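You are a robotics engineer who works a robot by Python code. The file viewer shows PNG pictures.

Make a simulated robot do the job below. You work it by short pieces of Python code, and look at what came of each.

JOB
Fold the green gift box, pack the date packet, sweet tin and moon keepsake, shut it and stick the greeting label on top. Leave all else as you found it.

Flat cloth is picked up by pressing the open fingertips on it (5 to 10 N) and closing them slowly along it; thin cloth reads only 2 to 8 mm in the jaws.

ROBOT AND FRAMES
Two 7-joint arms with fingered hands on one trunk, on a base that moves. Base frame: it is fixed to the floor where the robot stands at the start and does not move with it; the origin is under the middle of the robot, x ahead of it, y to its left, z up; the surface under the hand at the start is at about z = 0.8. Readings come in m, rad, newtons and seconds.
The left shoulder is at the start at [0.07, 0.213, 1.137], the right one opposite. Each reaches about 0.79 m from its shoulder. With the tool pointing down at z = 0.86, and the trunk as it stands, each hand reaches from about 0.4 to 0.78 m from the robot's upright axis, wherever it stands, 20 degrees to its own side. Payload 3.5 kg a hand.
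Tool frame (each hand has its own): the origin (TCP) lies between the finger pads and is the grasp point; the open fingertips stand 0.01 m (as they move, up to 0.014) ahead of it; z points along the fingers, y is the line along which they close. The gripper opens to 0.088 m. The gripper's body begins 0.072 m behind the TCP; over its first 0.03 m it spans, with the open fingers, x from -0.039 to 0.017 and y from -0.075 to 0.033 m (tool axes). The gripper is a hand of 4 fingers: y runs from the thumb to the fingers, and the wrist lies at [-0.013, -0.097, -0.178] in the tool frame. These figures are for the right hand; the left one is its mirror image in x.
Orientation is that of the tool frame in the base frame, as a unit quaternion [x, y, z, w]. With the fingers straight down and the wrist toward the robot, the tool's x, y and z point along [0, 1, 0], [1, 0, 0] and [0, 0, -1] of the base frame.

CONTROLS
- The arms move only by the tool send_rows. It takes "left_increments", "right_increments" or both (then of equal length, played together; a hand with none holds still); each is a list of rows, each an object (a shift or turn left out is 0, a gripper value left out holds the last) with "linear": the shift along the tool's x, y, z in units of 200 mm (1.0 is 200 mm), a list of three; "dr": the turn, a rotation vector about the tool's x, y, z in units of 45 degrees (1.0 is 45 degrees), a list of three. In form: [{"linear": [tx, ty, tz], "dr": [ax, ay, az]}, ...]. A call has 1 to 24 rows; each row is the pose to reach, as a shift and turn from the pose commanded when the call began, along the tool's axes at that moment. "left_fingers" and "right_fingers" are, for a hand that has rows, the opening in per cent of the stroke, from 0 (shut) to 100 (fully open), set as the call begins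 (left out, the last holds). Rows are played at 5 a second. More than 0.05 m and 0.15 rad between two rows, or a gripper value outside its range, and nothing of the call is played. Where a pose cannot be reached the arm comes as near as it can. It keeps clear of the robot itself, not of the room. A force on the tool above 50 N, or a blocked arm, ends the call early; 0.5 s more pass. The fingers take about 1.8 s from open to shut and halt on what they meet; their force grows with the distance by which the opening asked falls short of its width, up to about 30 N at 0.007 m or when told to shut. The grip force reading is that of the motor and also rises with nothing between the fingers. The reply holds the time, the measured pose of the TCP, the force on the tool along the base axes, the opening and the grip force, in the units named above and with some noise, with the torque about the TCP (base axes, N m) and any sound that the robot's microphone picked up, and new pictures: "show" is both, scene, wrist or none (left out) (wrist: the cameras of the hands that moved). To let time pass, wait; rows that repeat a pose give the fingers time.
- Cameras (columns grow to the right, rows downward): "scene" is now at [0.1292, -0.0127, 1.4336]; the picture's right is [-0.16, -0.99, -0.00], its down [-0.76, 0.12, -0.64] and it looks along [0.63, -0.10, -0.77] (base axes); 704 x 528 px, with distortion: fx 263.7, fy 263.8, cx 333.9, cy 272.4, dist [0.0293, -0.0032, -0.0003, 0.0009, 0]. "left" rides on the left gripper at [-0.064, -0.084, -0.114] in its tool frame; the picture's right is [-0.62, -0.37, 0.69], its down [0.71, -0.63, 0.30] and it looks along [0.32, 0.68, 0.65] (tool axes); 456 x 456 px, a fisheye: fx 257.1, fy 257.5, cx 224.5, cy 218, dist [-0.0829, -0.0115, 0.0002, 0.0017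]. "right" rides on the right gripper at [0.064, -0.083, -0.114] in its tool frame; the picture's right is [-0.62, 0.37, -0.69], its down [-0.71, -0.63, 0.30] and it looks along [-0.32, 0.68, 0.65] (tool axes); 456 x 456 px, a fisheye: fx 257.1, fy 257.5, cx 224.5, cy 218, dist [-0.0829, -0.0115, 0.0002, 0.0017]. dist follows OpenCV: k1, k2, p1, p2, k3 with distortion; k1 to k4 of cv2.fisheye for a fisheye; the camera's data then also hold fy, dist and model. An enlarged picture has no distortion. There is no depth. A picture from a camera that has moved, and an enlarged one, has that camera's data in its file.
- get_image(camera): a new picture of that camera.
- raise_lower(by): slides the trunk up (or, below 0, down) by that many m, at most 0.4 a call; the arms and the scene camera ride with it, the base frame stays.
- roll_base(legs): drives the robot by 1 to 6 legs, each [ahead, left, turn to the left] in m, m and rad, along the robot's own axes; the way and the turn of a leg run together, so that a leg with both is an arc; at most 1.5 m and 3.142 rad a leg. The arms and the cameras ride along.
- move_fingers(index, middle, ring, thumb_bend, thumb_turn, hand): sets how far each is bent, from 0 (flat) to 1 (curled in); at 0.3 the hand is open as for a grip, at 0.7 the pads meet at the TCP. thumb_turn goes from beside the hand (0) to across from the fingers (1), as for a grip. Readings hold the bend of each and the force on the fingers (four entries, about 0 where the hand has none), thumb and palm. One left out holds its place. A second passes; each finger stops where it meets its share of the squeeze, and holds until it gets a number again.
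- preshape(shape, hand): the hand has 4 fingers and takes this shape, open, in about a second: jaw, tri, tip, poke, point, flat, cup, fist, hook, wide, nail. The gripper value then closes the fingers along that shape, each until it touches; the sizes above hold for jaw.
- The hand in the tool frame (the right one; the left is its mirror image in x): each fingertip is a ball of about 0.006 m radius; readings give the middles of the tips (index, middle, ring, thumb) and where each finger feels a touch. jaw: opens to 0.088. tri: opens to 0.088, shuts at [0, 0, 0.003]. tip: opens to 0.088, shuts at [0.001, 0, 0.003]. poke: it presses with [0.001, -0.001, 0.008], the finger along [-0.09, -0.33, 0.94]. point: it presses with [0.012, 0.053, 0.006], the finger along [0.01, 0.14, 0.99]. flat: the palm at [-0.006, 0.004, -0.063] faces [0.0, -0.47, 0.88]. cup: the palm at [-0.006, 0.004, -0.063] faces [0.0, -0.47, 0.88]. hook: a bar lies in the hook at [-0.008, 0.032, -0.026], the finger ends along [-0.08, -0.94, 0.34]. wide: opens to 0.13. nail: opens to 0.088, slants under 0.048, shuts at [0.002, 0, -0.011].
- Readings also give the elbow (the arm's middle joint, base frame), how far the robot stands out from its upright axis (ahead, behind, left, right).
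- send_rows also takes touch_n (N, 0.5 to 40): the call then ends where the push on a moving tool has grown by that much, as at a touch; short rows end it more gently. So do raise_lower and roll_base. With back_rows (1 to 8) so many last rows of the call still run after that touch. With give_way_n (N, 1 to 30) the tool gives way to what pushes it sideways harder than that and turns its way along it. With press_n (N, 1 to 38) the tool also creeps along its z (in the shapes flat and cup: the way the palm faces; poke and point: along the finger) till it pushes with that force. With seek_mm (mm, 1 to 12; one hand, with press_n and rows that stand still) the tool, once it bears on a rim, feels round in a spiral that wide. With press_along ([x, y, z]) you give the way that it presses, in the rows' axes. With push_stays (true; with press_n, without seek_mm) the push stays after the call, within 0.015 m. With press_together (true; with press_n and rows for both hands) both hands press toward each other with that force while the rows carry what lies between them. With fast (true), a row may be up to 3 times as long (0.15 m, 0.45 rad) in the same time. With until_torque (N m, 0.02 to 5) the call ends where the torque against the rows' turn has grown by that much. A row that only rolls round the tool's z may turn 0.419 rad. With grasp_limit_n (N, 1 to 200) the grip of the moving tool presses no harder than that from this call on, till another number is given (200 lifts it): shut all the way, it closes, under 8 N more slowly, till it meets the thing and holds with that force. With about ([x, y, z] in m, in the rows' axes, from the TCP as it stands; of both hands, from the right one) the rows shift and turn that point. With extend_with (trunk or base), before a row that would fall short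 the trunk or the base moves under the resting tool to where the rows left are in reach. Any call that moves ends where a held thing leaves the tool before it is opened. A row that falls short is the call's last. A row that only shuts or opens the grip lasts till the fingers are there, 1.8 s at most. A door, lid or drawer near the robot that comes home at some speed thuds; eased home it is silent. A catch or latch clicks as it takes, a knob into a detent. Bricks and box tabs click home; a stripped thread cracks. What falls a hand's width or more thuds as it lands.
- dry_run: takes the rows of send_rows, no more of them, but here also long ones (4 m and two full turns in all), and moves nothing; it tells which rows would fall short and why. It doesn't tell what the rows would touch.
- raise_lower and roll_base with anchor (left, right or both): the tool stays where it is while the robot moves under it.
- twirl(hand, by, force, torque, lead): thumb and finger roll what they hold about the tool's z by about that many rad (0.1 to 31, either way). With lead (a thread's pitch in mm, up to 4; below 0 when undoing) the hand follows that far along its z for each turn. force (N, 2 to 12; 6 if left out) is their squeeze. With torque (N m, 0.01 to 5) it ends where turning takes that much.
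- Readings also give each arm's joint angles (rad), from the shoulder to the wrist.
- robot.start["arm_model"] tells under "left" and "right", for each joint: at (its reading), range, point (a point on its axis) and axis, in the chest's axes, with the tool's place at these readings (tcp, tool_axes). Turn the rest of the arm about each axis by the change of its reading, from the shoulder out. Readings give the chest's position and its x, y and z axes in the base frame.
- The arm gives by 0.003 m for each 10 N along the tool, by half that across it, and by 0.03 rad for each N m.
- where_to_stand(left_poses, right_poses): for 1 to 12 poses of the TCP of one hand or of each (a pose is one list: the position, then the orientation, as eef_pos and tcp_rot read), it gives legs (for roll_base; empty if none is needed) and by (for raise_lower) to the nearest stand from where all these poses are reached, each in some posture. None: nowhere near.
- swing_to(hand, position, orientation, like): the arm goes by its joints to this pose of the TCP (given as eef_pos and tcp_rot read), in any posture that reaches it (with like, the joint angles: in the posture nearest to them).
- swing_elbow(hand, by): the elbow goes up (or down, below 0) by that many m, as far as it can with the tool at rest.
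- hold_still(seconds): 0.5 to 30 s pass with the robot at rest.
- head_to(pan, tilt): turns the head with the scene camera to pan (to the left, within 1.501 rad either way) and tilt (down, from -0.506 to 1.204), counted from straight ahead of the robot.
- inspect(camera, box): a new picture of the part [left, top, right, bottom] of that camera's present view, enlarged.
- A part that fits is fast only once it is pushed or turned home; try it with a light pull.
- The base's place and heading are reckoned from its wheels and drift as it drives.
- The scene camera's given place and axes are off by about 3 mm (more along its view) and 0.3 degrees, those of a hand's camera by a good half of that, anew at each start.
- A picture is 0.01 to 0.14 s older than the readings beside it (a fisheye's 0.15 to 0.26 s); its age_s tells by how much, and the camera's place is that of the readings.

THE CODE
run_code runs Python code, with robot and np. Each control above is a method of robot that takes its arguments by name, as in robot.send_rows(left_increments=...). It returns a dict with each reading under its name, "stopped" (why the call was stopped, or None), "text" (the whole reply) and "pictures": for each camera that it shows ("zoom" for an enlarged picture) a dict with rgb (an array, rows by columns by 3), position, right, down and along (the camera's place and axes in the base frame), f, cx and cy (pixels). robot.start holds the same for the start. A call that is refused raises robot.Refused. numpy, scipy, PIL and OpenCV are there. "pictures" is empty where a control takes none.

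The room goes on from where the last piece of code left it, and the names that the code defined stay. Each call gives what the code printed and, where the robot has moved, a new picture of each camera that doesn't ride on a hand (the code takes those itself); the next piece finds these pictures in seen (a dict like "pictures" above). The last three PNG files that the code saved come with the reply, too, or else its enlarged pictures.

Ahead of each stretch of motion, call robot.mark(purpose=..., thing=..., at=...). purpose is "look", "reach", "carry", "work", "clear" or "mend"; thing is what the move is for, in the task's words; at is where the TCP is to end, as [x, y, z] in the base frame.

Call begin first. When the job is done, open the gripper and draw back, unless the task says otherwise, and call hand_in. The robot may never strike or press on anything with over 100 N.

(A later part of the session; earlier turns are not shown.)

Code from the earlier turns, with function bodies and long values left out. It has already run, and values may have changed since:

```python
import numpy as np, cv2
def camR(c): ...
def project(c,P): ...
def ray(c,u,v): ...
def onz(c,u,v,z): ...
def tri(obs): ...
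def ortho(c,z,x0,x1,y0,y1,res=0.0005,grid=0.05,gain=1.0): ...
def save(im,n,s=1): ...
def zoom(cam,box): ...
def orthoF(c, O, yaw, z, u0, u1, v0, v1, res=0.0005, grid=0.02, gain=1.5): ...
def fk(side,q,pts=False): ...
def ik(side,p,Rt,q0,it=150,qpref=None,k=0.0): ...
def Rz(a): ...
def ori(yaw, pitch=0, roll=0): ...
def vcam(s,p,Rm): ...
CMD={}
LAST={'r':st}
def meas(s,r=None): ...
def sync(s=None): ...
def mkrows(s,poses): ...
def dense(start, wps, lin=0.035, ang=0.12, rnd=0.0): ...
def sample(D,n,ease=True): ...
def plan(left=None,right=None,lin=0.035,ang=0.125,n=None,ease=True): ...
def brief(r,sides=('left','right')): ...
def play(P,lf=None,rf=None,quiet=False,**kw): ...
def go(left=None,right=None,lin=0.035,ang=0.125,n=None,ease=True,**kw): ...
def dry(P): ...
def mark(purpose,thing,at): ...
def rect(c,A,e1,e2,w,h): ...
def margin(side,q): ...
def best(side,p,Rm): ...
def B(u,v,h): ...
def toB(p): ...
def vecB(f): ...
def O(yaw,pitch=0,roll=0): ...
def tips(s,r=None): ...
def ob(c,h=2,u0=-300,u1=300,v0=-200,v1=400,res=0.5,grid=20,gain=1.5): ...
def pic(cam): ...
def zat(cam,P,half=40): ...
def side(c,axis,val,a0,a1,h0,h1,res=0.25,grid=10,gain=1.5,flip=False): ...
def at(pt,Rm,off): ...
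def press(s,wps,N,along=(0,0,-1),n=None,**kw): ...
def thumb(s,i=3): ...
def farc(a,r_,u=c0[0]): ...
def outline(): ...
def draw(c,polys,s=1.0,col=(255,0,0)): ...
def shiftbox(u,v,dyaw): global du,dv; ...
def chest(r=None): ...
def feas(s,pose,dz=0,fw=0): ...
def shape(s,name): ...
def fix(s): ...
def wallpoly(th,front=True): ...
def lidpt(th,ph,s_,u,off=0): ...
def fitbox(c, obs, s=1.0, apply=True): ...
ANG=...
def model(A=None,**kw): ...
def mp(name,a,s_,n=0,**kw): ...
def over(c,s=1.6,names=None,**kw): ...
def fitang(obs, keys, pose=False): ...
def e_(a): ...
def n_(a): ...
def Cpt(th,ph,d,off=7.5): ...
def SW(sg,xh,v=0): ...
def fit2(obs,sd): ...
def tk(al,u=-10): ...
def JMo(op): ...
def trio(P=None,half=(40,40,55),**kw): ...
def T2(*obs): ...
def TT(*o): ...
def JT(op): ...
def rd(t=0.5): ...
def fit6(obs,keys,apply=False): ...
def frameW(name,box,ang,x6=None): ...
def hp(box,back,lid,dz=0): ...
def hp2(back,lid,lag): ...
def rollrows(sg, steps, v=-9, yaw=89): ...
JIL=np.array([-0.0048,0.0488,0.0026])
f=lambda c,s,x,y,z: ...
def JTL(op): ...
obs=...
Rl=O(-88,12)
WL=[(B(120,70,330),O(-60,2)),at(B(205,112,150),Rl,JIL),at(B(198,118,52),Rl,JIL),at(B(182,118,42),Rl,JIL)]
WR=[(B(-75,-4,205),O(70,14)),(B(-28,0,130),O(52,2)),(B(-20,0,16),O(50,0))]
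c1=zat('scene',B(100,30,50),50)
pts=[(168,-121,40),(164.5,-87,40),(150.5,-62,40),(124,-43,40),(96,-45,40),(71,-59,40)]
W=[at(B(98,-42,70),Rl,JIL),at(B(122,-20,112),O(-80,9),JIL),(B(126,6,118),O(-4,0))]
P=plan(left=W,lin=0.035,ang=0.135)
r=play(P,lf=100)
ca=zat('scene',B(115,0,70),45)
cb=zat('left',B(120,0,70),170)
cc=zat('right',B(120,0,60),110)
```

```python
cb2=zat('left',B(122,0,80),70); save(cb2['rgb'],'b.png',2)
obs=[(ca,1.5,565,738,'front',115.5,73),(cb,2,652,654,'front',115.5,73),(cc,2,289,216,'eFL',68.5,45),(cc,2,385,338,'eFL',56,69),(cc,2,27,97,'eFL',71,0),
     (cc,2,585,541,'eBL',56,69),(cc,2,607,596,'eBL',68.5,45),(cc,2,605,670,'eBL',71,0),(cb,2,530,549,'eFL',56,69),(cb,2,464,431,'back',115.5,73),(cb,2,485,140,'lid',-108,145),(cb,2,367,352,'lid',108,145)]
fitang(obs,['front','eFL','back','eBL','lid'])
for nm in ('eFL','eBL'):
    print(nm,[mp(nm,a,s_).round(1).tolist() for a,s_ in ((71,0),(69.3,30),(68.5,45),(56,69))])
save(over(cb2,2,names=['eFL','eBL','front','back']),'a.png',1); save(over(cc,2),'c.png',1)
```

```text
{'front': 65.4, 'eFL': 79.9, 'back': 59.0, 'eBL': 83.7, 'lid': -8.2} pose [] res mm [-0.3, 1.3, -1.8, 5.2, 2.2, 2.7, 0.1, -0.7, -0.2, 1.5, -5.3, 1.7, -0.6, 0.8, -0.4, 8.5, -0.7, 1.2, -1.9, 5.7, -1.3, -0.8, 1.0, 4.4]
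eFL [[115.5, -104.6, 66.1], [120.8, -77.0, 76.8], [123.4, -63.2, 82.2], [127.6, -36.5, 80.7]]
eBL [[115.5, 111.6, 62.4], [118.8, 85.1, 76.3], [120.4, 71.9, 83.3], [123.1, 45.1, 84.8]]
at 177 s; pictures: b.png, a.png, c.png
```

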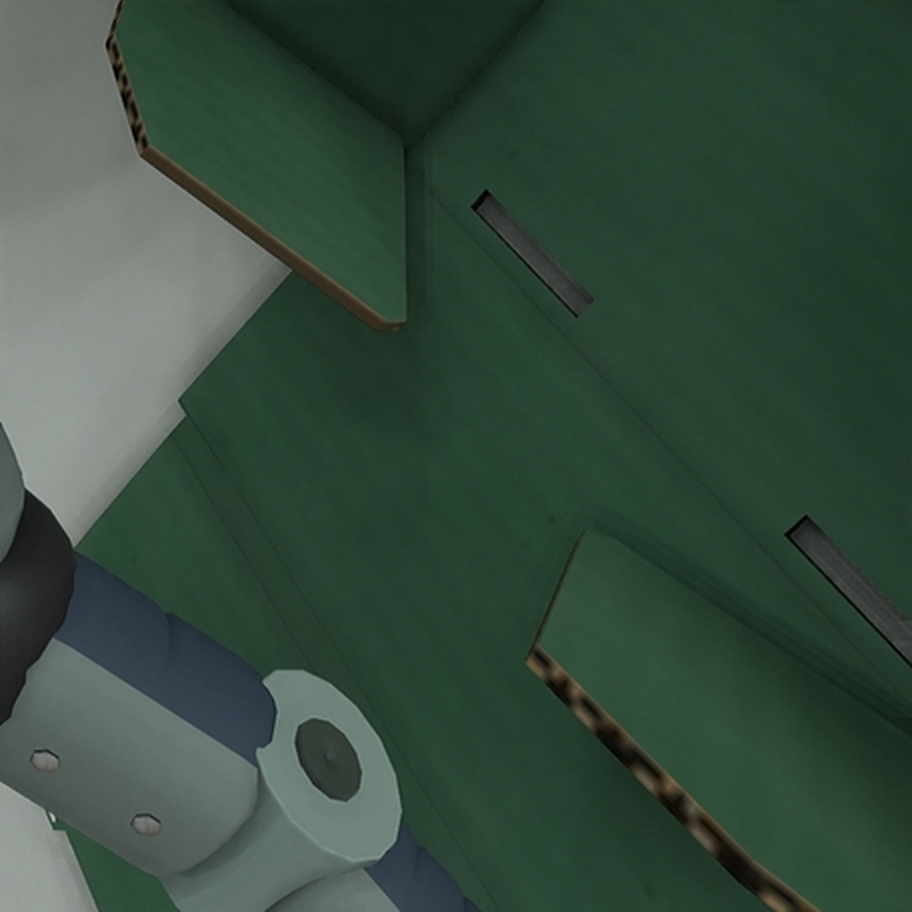

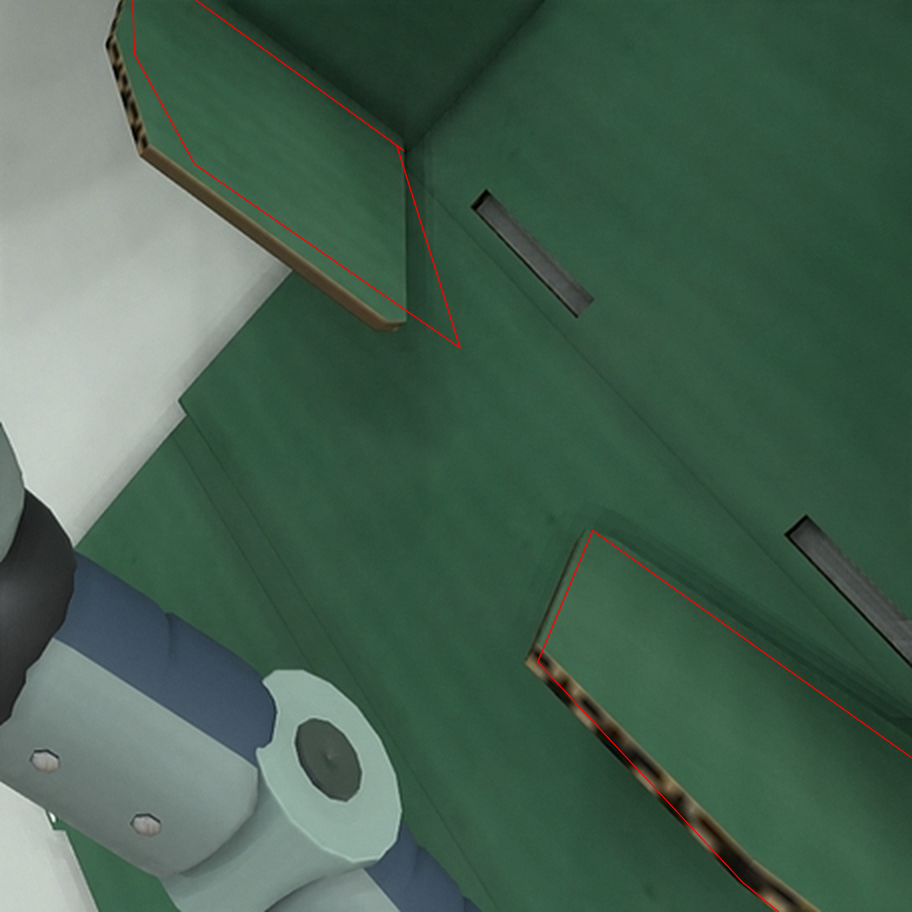

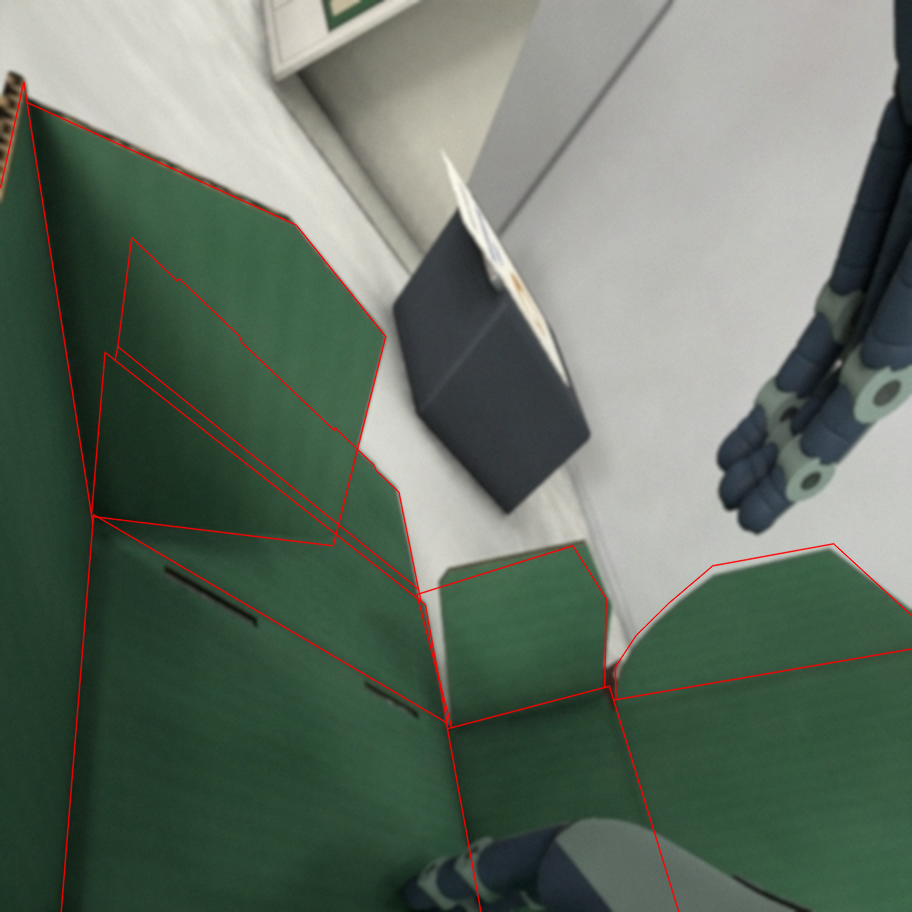

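```python
obs=[(ca,1.5,565,738,'front',115.5,73),(cc,2,289,216,'eFL',68.5,45),(cc,2,385,338,'eFL',56,69),(cc,2,27,97,'eFL',71,0),(cb2,2,531,659,'eFL',56,69),
     (cc,2,585,541,'eBL',56,69),(cc,2,607,596,'eBL',68.5,45),(cb2,2,144,152,'eBL',56,69),(cb2,2,110,42,'eBL',68.5,45),(cb2,2,398,328,'eBL',2,69)]
fitang(obs,['front','eFL','back','eBL']); ANG['lid']=0
for nm in ('eFL','eBL'):
    print(nm,[mp(nm,a,s_).round(1).tolist() for a,s_ in ((71,0),(69.3,30),(68.5,45),(56,69))])
print(T2((cc,2,585,541),(cb2,2,144,152)),T2((cc,2,607,596),(cb2,2,110,42)),T2((cc,2,385,338),(cb2,2,531,659)))
print(LAST['r']['left_fingertips'])
```

```text
{'front': 65.2, 'eFL': 79.7, 'back': 54.2, 'eBL': 79.1} pose [] res mm [-0.3, 1.5, 1.8, 2.0, -0.2, -1.5, -0.8, 1.2, 0.8, 0.8, -0.3, 1.2, 1.9, 2.6, -0.3, 0.6, -1.1, 0.6, 1.7, 3.5]
eFL [[115.5, -104.8, 66.0], [120.9, -77.3, 76.8], [123.5, -63.5, 82.3], [127.8, -36.9, 80.8]]
eBL [[115.5, 116.5, 59.1], [121.2, 91.6, 74.9], [124.0, 79.2, 82.9], [128.5, 52.8, 86.6]]
(array([127.7,  51.7,  87.5]), [0.0003, 0.0003]) (array([122.9,  76. ,  83.8]), [0.0014, 0.0014]) (array([128.2, -35.9,  80.3]), [0.0001, 0.0001])
[[-0.0065, 0.0707, -0.0126], [0.0089, 0.0709, -0.0112], [0.0224, 0.0711, -0.014], [0.0008, -0.0716, -0.0124]]
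at 177 s; pictures: none, as the robot has not moved
```

```python
WM=np.array([0.0089,0.0709,-0.0112]); WTL=np.array([0.0008,-0.0716,-0.0124])
for yw in (0,3,8):
  for pt in (-5,7):
    p=at(B(117,22,73),O(yw,pt),WM); print(yw,pt,toB(p[0]+p[1]@WTL).round(),feas('left',p),feas('left',p,0.015,0),feas('left',p,0,-0.04))
print(robot.start['arm_model']['left'].keys() if isinstance(robot.start['arm_model']['left'],dict) else robot.start['arm_model']['left'][:1])
```

```text
0 -5 [ 109. -120.   87.] (0.22, [1.73, -0.18, 0.73, 2.15, 1.19, 0.67, 0.94], [182.0, -27.0, 483.0]) (0.23, [1.67, -0.17, 0.71, 2.11, 1.19, 0.71, 0.91], [185.0, -25.0, 481.0]) (0.36, [1.73, -0.04, 0.77, 2.04, 1.11, 0.65, 0.67], [225.0, -54.0, 483.0])
0 7 [ 109. -120.   57.] (0.28, [0.65, 0.56, 1.64, 2.15, 0.55, 1.72, -0.97], [402.0, -117.0, 248.0]) (0.31, [0.69, 0.54, 1.58, 2.1, 0.59, 1.69, -0.87], [397.0, -110.0, 267.0]) (0.38, [0.65, 0.54, 1.75, 2.06, 0.58, 1.63, -1.02], [405.0, -153.0, 249.0])
3 -5 [ 101. -119.   87.] (0.2, [1.73, -0.2, 0.74, 2.13, 1.2, 0.63, 1.0], [175.0, -30.0, 483.0]) (0.21, [1.67, -0.2, 0.72, 2.08, 1.21, 0.66, 0.97], [177.0, -28.0, 481.0]) (0.31, [1.73, -0.09, 0.76, 2.02, 1.12, 0.61, 0.75], [213.0, -58.0, 485.0])
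3 7 [ 102. -119.   57.] (0.24, [0.66, 0.53, 1.61, 2.14, 0.43, 1.76, -1.01], [396.0, -115.0, 247.0]) (0.27, [0.67, 0.52, 1.58, 2.09, 0.5, 1.73, -0.92], [391.0, -112.0, 262.0]) (0.33, [0.62, 0.51, 1.79, 2.04, 0.57, 1.68, -1.03], [397.0, -158.0, 241.0])
8 -5 [  89. -117.   87.] (0.16, [1.73, -0.24, 0.75, 2.09, 1.23, 0.55, 1.08], [165.0, -35.0, 483.0]) (0.17, [1.68, -0.24, 0.73, 2.04, 1.23, 0.59, 1.06], [167.0, -33.0, 482.0]) (0.26, [1.74, -0.14, 0.76, 1.97, 1.15, 0.54, 0.85], [199.0, -63.0, 486.0])
8 7 [  89. -117.   57.] (0.18, [0.67, 0.49, 1.57, 2.1, 0.28, 1.83, -1.06], [382.0, -112.0, 243.0]) (0.21, [0.64, 0.47, 1.6, 2.05, 0.41, 1.8, -0.96], [380.0, -117.0, 253.0]) (0.26, [0.62, 0.47, 1.76, 2.0, 0.42, 1.74, -1.09], [385.0, -158.0, 237.0])
dict_keys(['at', 'range', 'point', 'axis', 'slides', 'tcp', 'tool_axes'])
at 177 s; pictures: none, as the robot has not moved
```

```python
def earpt(al,s_,psi,nm='eBL',r_=5.8):
    a=np.interp(s_,[0,45,69],[71,68.5,56]); kw={('back' if nm[1]=='B' else 'front'):al,nm:psi}
    p=mp(nm,a,s_,**kw); a2=np.interp(s_+1,[0,45,69],[71,68.5,56]); t=mp(nm,a2,s_+1,**kw)-p; t/=np.linalg.norm(t)
    up=mp(nm,a+1,s_,**kw)-p; n=up-t*(up@t); return p+r_*n/np.linalg.norm(n)
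al=np.linspace(54.2,90,7)
path=[earpt(a,54-4*(a-54)/36,79+9*(a-54)/36) for a in al]; print(np.round(path,1))
W=[at(B(*(path[0]+[0,0,8])),O(1,-3),WM)]+[at(B(*p),O(1,-3-5*i/6),WM) for i,p in enumerate(path)]+[at(B(*path[-1]),O(1,6),WM)]
print([toB(p+Rm@WTL).round().tolist() for p,Rm in W])
P=plan(left=W,lin=0.015,ang=0.06); r_=dry(P); print(r_['text'])
```

```text
[[126.3  70.2  90. ]
 [124.7  61.6  89.1]
 [123.2  53.1  87.4]
 [121.7  44.8  84.8]
 [120.2  36.9  81.5]
 [118.7  29.4  77.3]
 [117.3  22.4  72.5]]
[[116.0, -72.0, 107.0], [116.0, -72.0, 99.0], [114.0, -80.0, 100.0], [113.0, -89.0, 100.0], [111.0, -97.0, 100.0], [110.0, -104.0, 98.0], [108.0, -112.0, 96.0], [107.0, -118.0, 94.0], [107.0, -119.0, 59.0]]
every row is in reach
left fingertips at the last pose, as now bent (base frame): [[0.565, -0.111, 0.875], [0.567, -0.096, 0.873], [0.569, -0.082, 0.876], [0.426, -0.085, 0.861]]
every row is in reach
left fingertips at the last pose, as now bent (base frame): [[0.565, -0.111, 0.875], [0.567, -0.096, 0.873], [0.569, -0.082, 0.876], [0.426, -0.085, 0.861]]
at 179 s; pictures: scene
```

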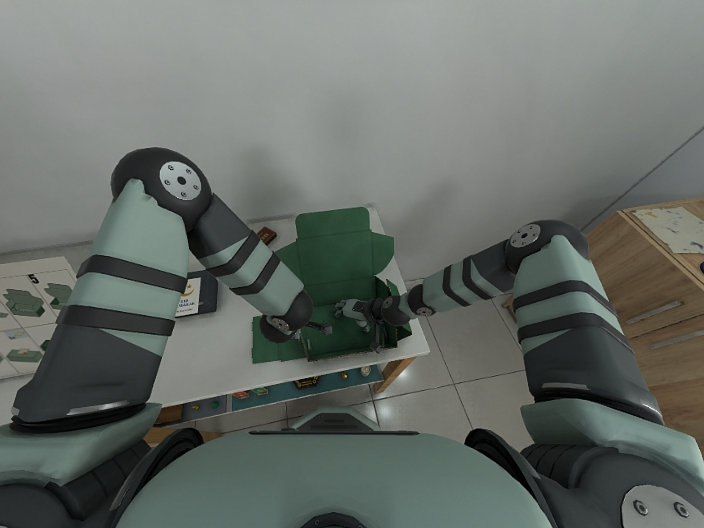

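```python
fix('left')
W0=[at(B(*(path[0]+[0,0,14])),O(0,-3),WM),at(B(*(path[0]+[0,0,0.5])),O(1,-3),WM)]
mark('reach','green gift box: left back ear',W0[-1][0])
r=go(left=W0,n=5); print(tips('left'))
W=[at(B(*(p+[0,0,-1.5])),O(1,-3-5*i/6),WM) for i,p in enumerate(path)]
W+=[at(B(*(path[-1]+[0,0,-1.5])),O(1,4),WM)]
mark('work','green gift box: back wall',W[-1][0])
first=W[0]; CM=CMD['left']; CMD['left']=first; P=plan(left=W[1:],lin=0.007,ang=0.06); CMD['left']=CM
P={'left':[first]+P['left']}; print(len(P['left']))
r=play(P,press_n=6,press_along=(CMD['left'][1].T@np.array([0,0,-1.])).tolist()); print(tips('left'))
ANG.update(back=90,eBL=88)
cb=zat('left',B(115,-20,60),150); save(over(cb,2),'b.png',1); cc=zat('right',B(120,0,60),110); save(over(cc,2),'c.png',1)
```

```text
t 180.7 stopped: None
  left p [ 0.5439 -0.0937  0.8821] err mm [-0.5  1.  -0.9] deg 0.2 F [-0.6, -0.3, -0.2] open 0.1302 ff [0.0, 0.3, 0.0, 0.1, 0.1, 0.0] q [1.82, -0.08, 0.7, 2.12, 1.07, 0.66, 0.76]
  * left_touch [None, [0.009, 0.0697, -0.0057], None, None]
  * right_still pressing with 16
  * right_touch [None, [-0.0073, 0.0514, 0.0088], None, [0.0037, -0.0518, 0.0074]]
  * left joints allow a turn about the tool's z of [0.349, -3.491]
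[[111.8  69.7  90.8]
 [127.2  69.6  89.4]
 [140.7  69.7  92.2]
 [116.6 -72.5  98.4]]
14
t 184.1 stopped: None
  left p [ 0.4968 -0.0956  0.8611] err mm [-0.3  0.4  6.2] deg 0.4 F [-0.3, -0.1, 2.3] open 0.1302 ff [0.0, 1.5, 0.0, 0.1, 0.0, 0.1] q [1.65, -0.41, 0.62, 2.13, 1.4, 0.71, 1.33]
  * left_touch [None, [0.0097, 0.0754, -0.0066], None, None]
  * right_still pressing with 16
  * right_touch [None, [-0.0084, 0.0533, 0.0089], None, [0.0045, -0.0507, 0.0068]]
  * left joints allow a turn about the tool's z of [0.349, -3.142]
[[ 102.6   21.9   78.7]
 [ 119.5   23.    78.2]
 [ 131.5   21.6   80.1]
 [ 106.7 -120.1   68.4]]
at 185 s; pictures: scene, b.png, c.png
```

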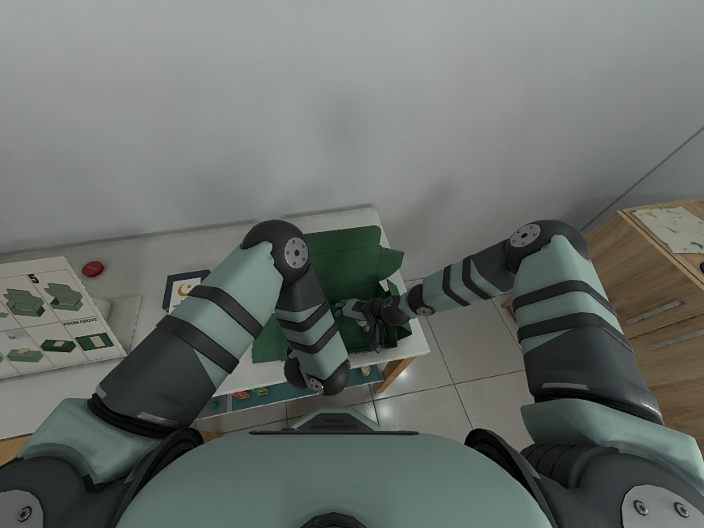

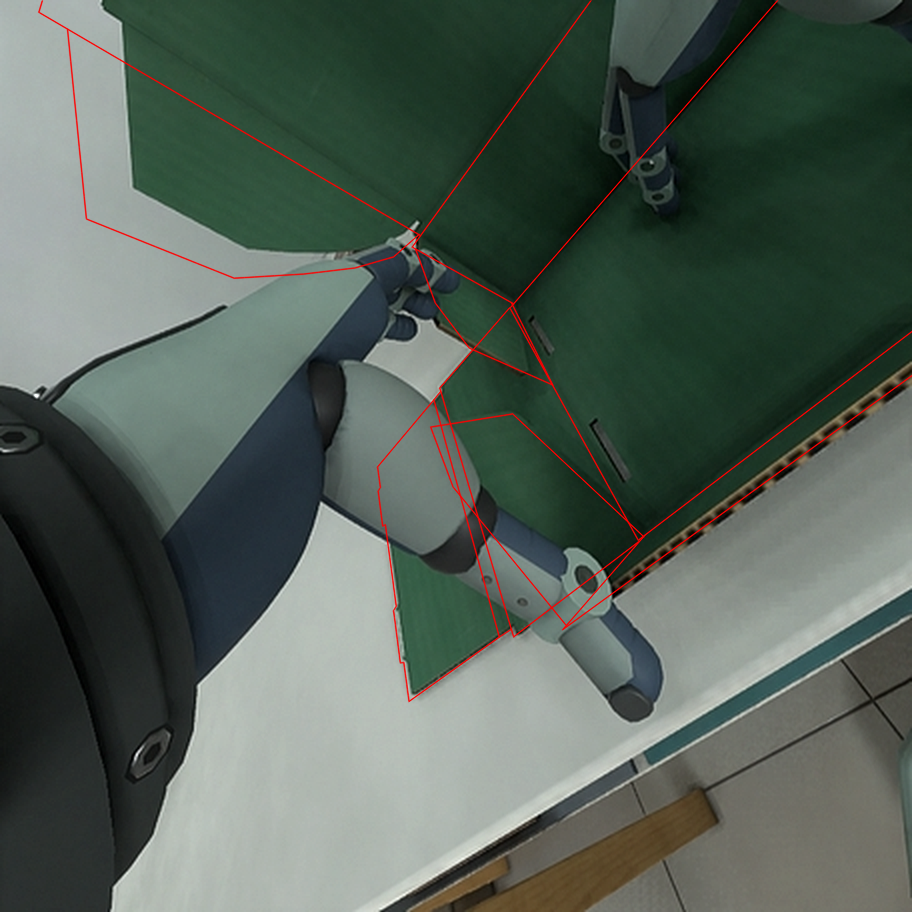

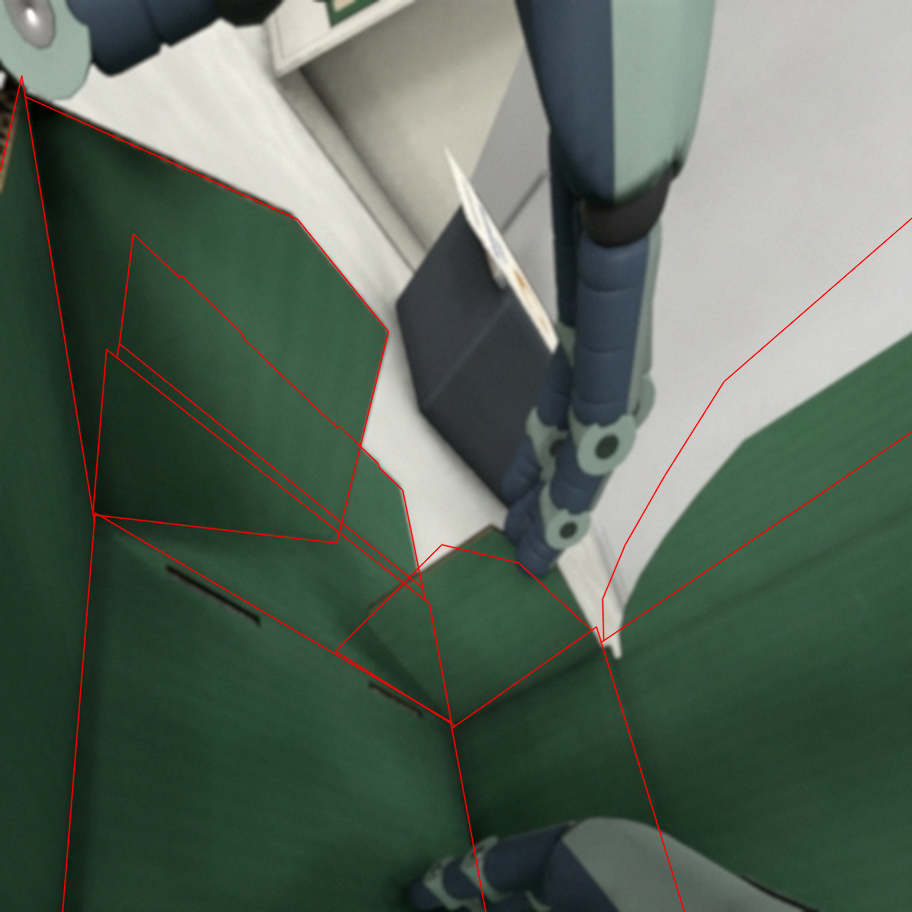

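```python
r=rd(); brief(r,['left']); print(tips('left'))
cb2=zat('left',B(118,30,60),45); cc2=zat('right',B(120,35,60),55)
obs=[(cc,2,493,526,'eBL',56,69),(cc,2,370,606,'eBL',2,69),(cb,2,437,325,'eBL',56,69),(cb,2,524,371,'eBL',2,69),(cc,2,608,637,'eBL',71,0)]
fitang(obs,['back','eBL'])
print([mp('eBL',a,s_).round(1).tolist() for a,s_ in ((71,0),(68.5,45),(56,69))])
save(over(cb2,2,names=['eBL','back']),'b.png',1); save(over(cc2,2,names=['eBL','back']),'c.png',1)
```

```text
t 187.7 stopped: None
  left p [ 0.4963 -0.0952  0.8607] err mm [-0.5  0.4 -0.4] deg 0.2 F [-0.8, 0.9, 1.9] open 0.1302 ff [0.1, 2.4, 0.0, 0.0, 0.0, 0.0] q [1.65, -0.41, 0.62, 2.13, 1.4, 0.71, 1.34]
  * left_mean force [-1.39, 0.19, 2.14]
  * left_touch [None, [0.0106, 0.0757, -0.0062], None, None]
  * right_mean force [-1.35, -0.23, 15.52]
  * right_still pressing with 16
  * right_touch [None, [-0.0088, 0.0528, 0.0092], None, [0.004, -0.0508, 0.007]]
[[ 102.9   21.3   78.4]
 [ 119.3   21.2   76.8]
 [ 131.8   21.    80. ]
 [ 106.9 -120.7   67.8]]
{'back': 78.1, 'eBL': 83.6} pose [] res mm [1.5, 0.7, -3.2, 5.2, -2.6, 0.6, 0.1, 4.4, -1.4, 6.2]
[[115.5, 89.6, 71.0], [120.5, 45.4, 77.7], [123.2, 19.5, 70.4]]
at 189 s; pictures: scene, b.png, c.png
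```

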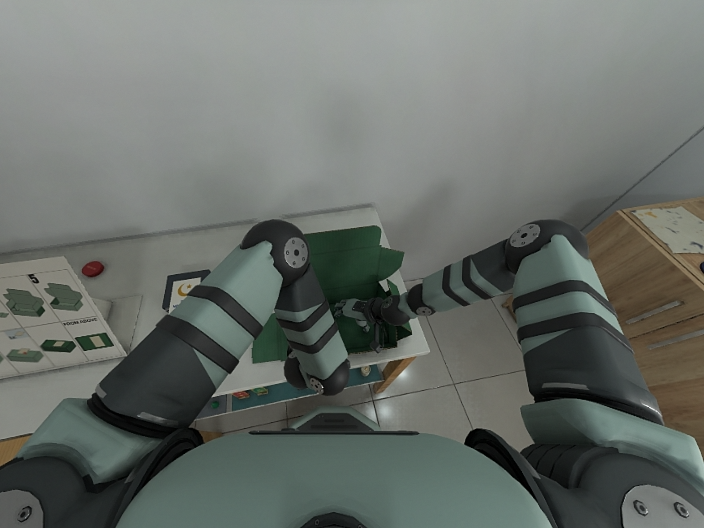

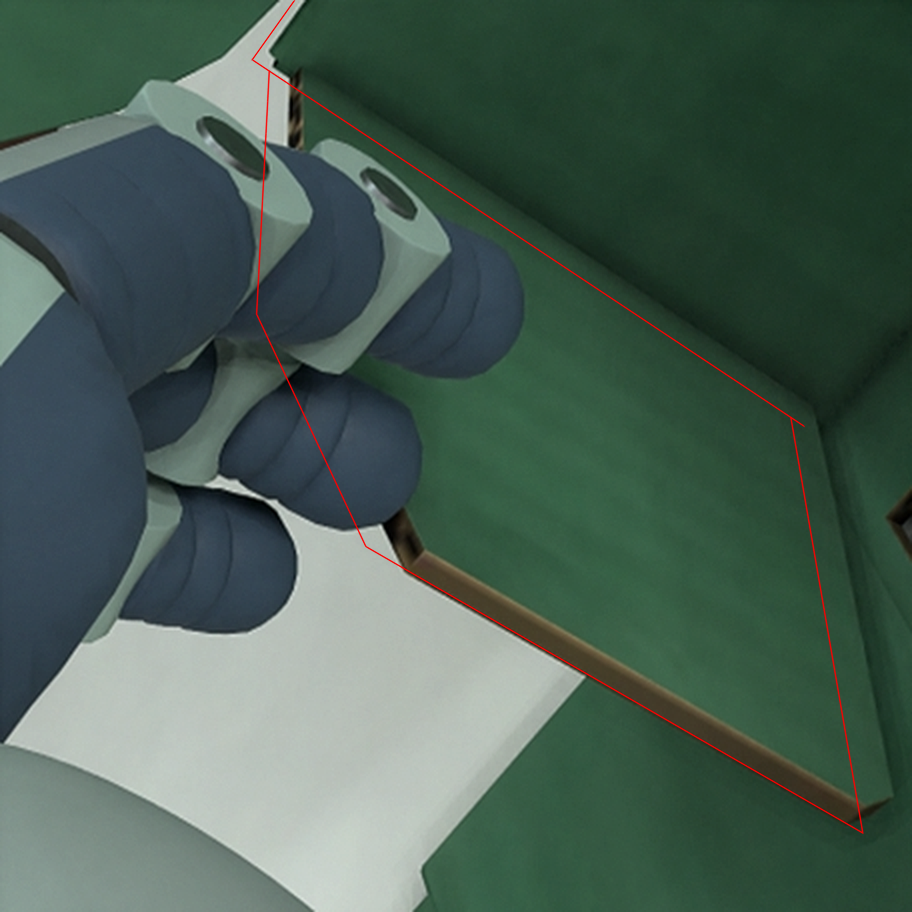

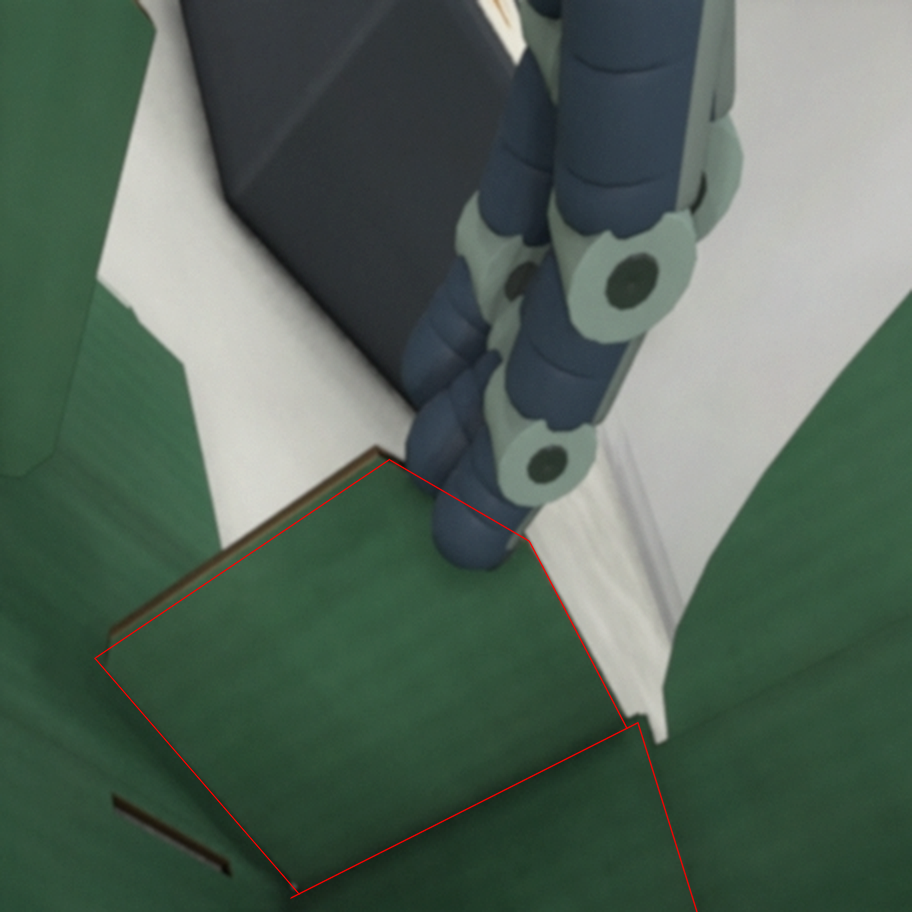

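```python
fix('left')
W=[at(B(119.5,26,83),O(1,6),WM),at(B(120,44,90),O(1,8.5),WM),at(B(120,52,87.5),O(1,8),WM)]
P1=plan(left=W,n=4)
arc=[(120,51.5,84.5),(119.3,47,83),(118.6,42.5,80.6),(118,38,77.8),(117.5,34,74.8)]
P={'left':P1['left']+[at(B(*p),O(1,pt),WM) for p,pt in zip(arc,(7.5,7,6,5,4.5))]}; dry(P)
mark('mend','green gift box: back wall',P['left'][-1][0])
r=play(P); print(tips('left'))
ANG.update(back=89,eBL=88,front=75)
cb=zat('left',B(115,-20,60),150); save(over(cb,2),'b.png',1); cc=zat('right',B(120,0,60),110); save(over(cc,2),'c.png',1)
```

```text
every row is in reach
left fingertips at the last pose, as now bent (base frame): [[0.577, -0.114, 0.877], [0.58, -0.099, 0.875], [0.581, -0.085, 0.878], [0.438, -0.087, 0.866]]
t 192.9 stopped: None
  left p [ 0.5083 -0.0977  0.8601] err mm [-0.5  0.   2. ] deg 0.6 F [-0.8, 1.4, 6.8] open 0.1298 ff [0.0, 0.1, 0.1, 0.0, 6.4, 0.1] q [1.67, -0.36, 0.62, 2.11, 1.35, 0.74, 1.24]
  * left_touch [None, None, None, [0.0015, -0.058, -0.0161]]
  * right_still pressing with 16
  * right_touch [None, [-0.0076, 0.0529, 0.009], None, [0.0041, -0.0509, 0.0068]]
  * left joints allow a turn about the tool's z of [0.349, -3.316]
[[ 101.9   33.5   77.9]
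 [ 117.6   33.5   75.5]
 [ 130.8   33.5   79.1]
 [ 107.9 -108.2   67.7]]
at 194 s; pictures: scene, b.png, c.png
```

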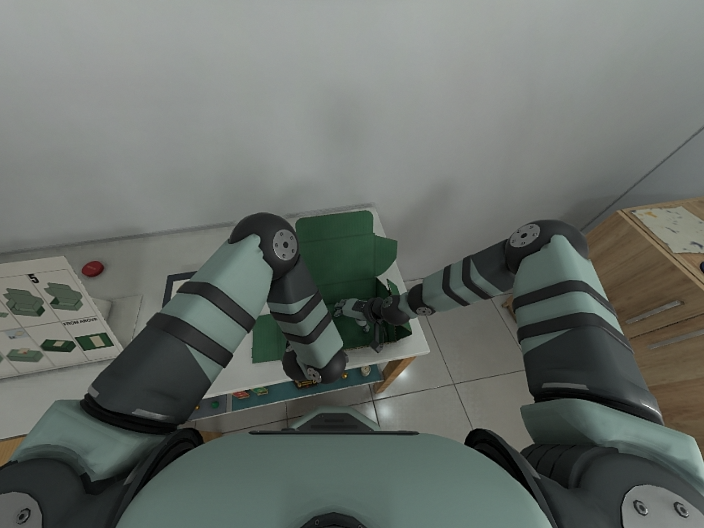

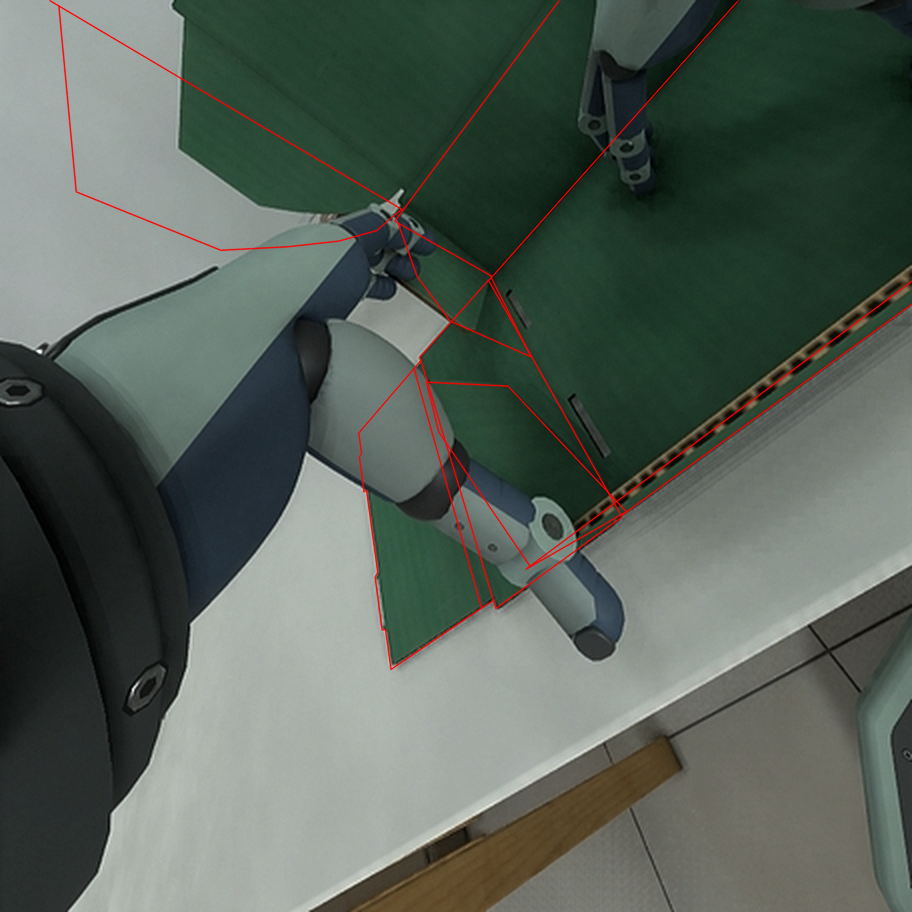

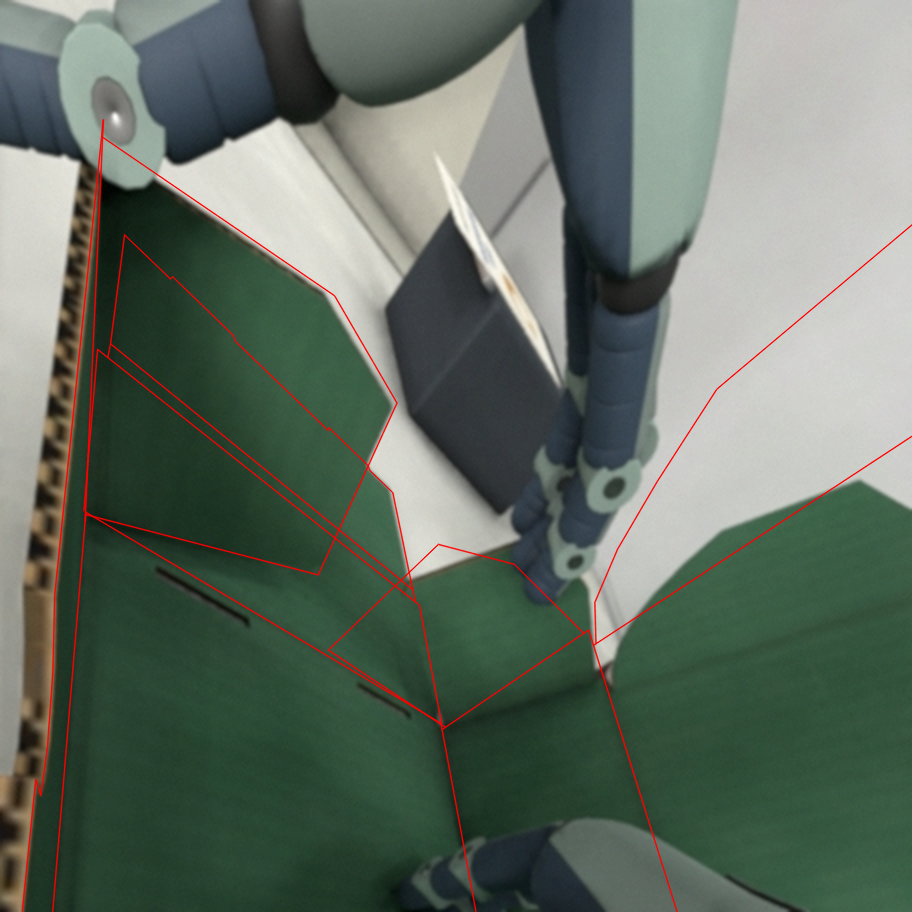

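```python
obs=[(cc,2,327,295,'eFL',68.5,45),(cc,2,393,403,'eFL',56,69),(cc,2,598,668,'eBL',71,0),(cc,2,584,579,'eBL',68.5,45),(cb,2,477,333,'eBL',2,69),(cc,2,860,480,'dustL',117,64)]
ANG['lid']=0
fitang(obs,['front','eFL','back','eBL'])
for nm in ('eFL','eBL'):
    print(nm,[mp(nm,a,s_).round(1).tolist() for a,s_ in ((71,0),(69.3,30),(68.5,45),(56,69))])
cb2=zat('left',B(118,40,60),45); cc2=zat('right',B(120,45,60),55)
save(over(cb2,2,names=['eBL','back']),'b.png',1); save(over(cc2,2,names=['eBL','back']),'c.png',1)
```

```text
{'front': 74.6, 'eFL': 80.1, 'back': 62.9, 'eBL': 81.4} pose [] res mm [2.0, -0.6, 1.3, -0.6, 1.1, 6.1, 3.7, 3.6, -2.0, 1.9, 3.2, -1.0]
eFL [[115.5, -93.9, 70.0], [120.7, -64.9, 76.2], [123.2, -50.5, 79.3], [127.4, -24.3, 73.5]]
eBL [[115.5, 107.3, 64.7], [120.0, 80.2, 76.7], [122.2, 66.6, 82.7], [125.8, 39.8, 82.4]]
at 197 s; pictures: b.png, c.png
```

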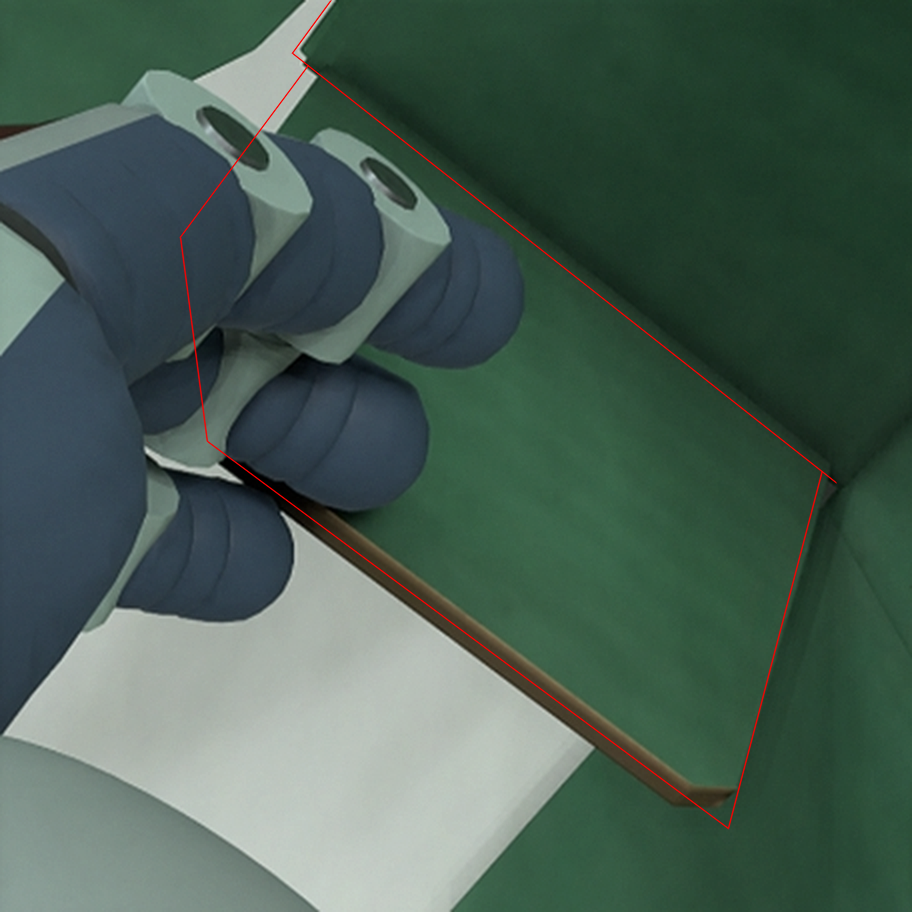

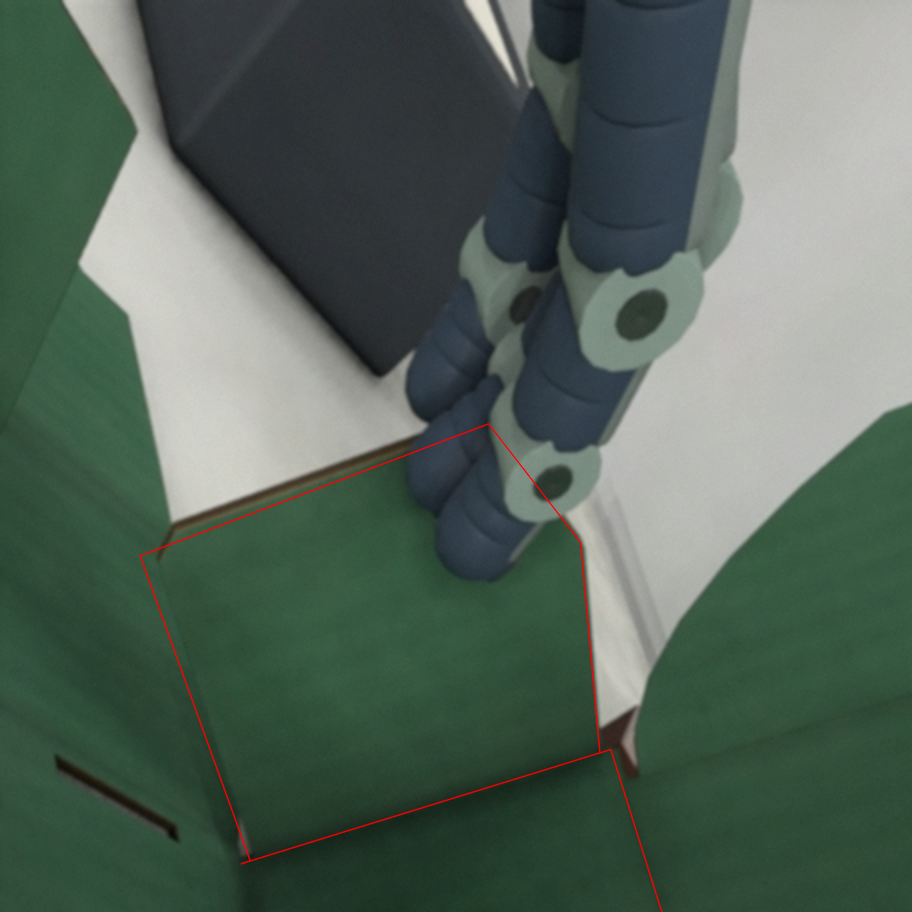

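```python
fix('left'); LM=np.array([0.009,0.0505,0.0033])
p,Rm=CMD['left']
W=[(p+np.array([0,0,0.03]),Rm),at(B(121.5,72,106),O(-6,-7),LM),at(B(121.5,78.5,91),O(-7,-8),LM)]
P=plan(left=W,n=9); dry(P)
mark('mend','green gift box: left back ear',W[-1][0])
r=play(P,lf=68); print(tips('left'),r['left_fingertips'])
cb2=zat('left',B(118,65,75),45); cc2=zat('right',B(120,65,70),45)
save(over(cb2,2,names=['eBL','back']),'b.png',1); save(over(cc2,2,names=['eBL','back']),'c.png',1)
```

```text
every row is in reach
left fingertips at the last pose, as now bent (base frame): [[0.642, -0.123, 0.904], [0.646, -0.109, 0.902], [0.65, -0.096, 0.905], [0.509, -0.077, 0.924]]
t 201.6 stopped: None
  left p [ 0.5758 -0.098   0.9013] err mm [ 2.2 -1.1  0. ] deg 0.4 F [-0.4, -0.1, 0.8] open 0.0876 ff [0.0, 0.0, 0.0, 0.0, 0.1, 0.1] q [1.91, 0.14, 0.7, 2.07, 0.82, 0.54, 0.26]
  * right_still pressing with 16
  * right_touch [None, [-0.008, 0.0517, 0.01], None, [0.0039, -0.0511, 0.0071]]
  * left joints allow a turn about the tool's z of [3.665, -1.92]
[[106.5  77.2  92.3]
 [119.8  80.3  90.3]
 [133.8  83.5  93.7]
 [124.9 -19.2 107.1]] [[-0.0053, 0.0485, 0.0022], [0.0083, 0.0502, 0.004], [0.0226, 0.0511, 0.0004], [0.0006, -0.0505, 0.0013]]
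at 202 s; pictures: scene, b.png, c.png
```

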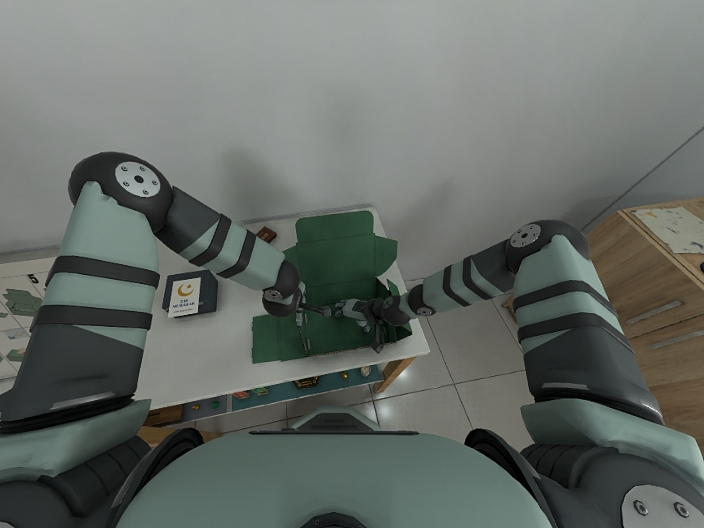

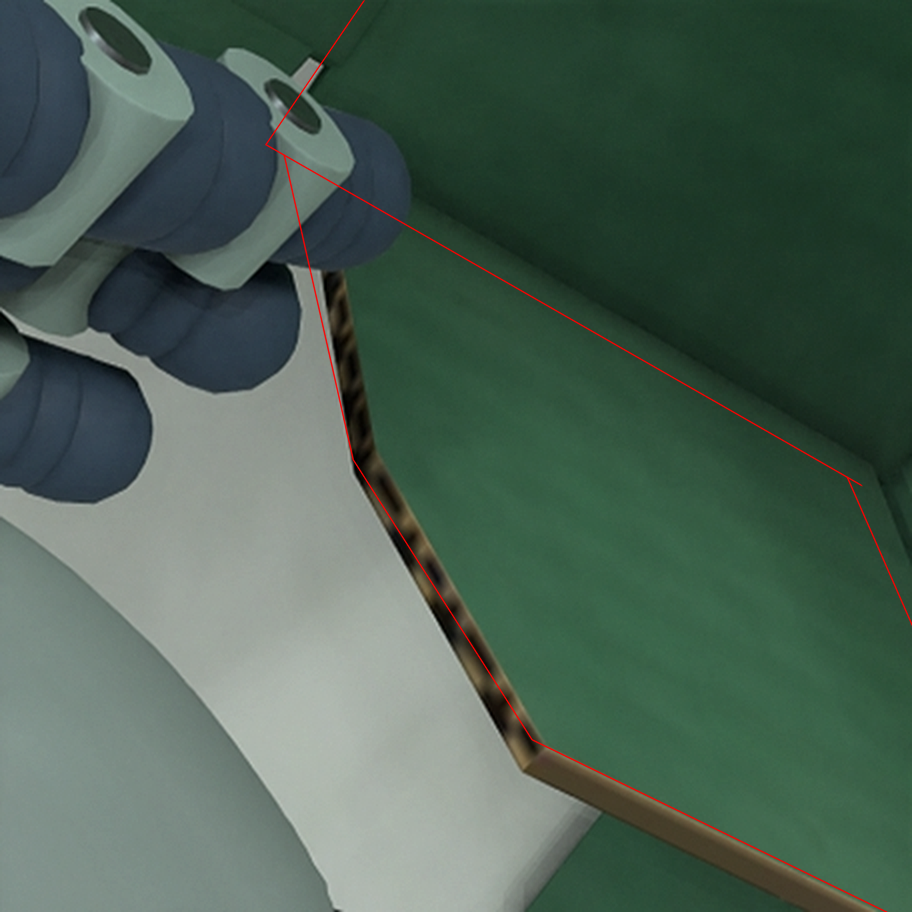

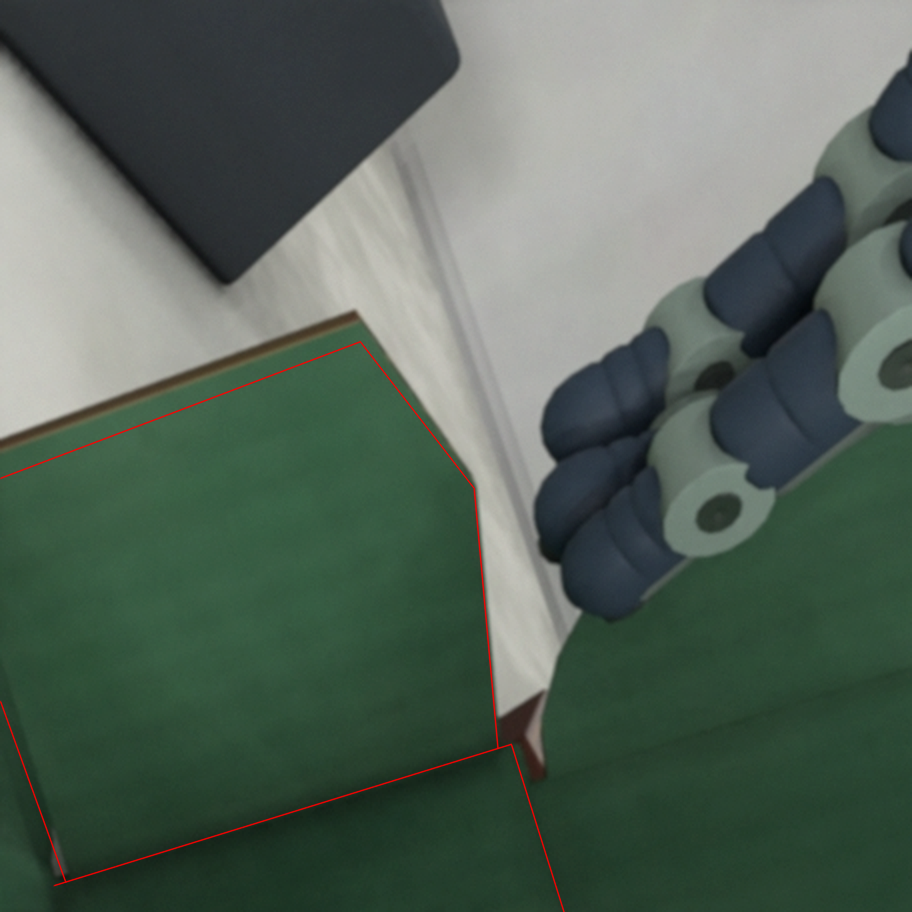

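```python
print(T2((cb2,2,365,465),(cc2,2,474,480)),T2((cb2,2,533,760),(cc2,2,357,314)))
print(T2((cb2,2,236,322),(cc2,2,590,505)),'tip by picture', tips('left')[1])
for b_ in (cb2,cc2): print(((project(b_,B(*tips('left')[1]))+.5)*2).round(),((project(b_,B(*tips('left')[0]))+.5)*2).round())
```

```text
(array([121.5,  64.7,  83.5]), [0.0, 0.0]) (array([126.3,  37.5,  83.8]), [0.0004, 0.0004])
(array([117.7,  75.9,  92.6]), [0.0007, 0.0007]) tip by picture [119.8  80.3  90.3]
[213. 308.] [313. 185.]
[579. 520.] [612. 575.]
at 202 s; pictures: none, as the robot has not moved
```

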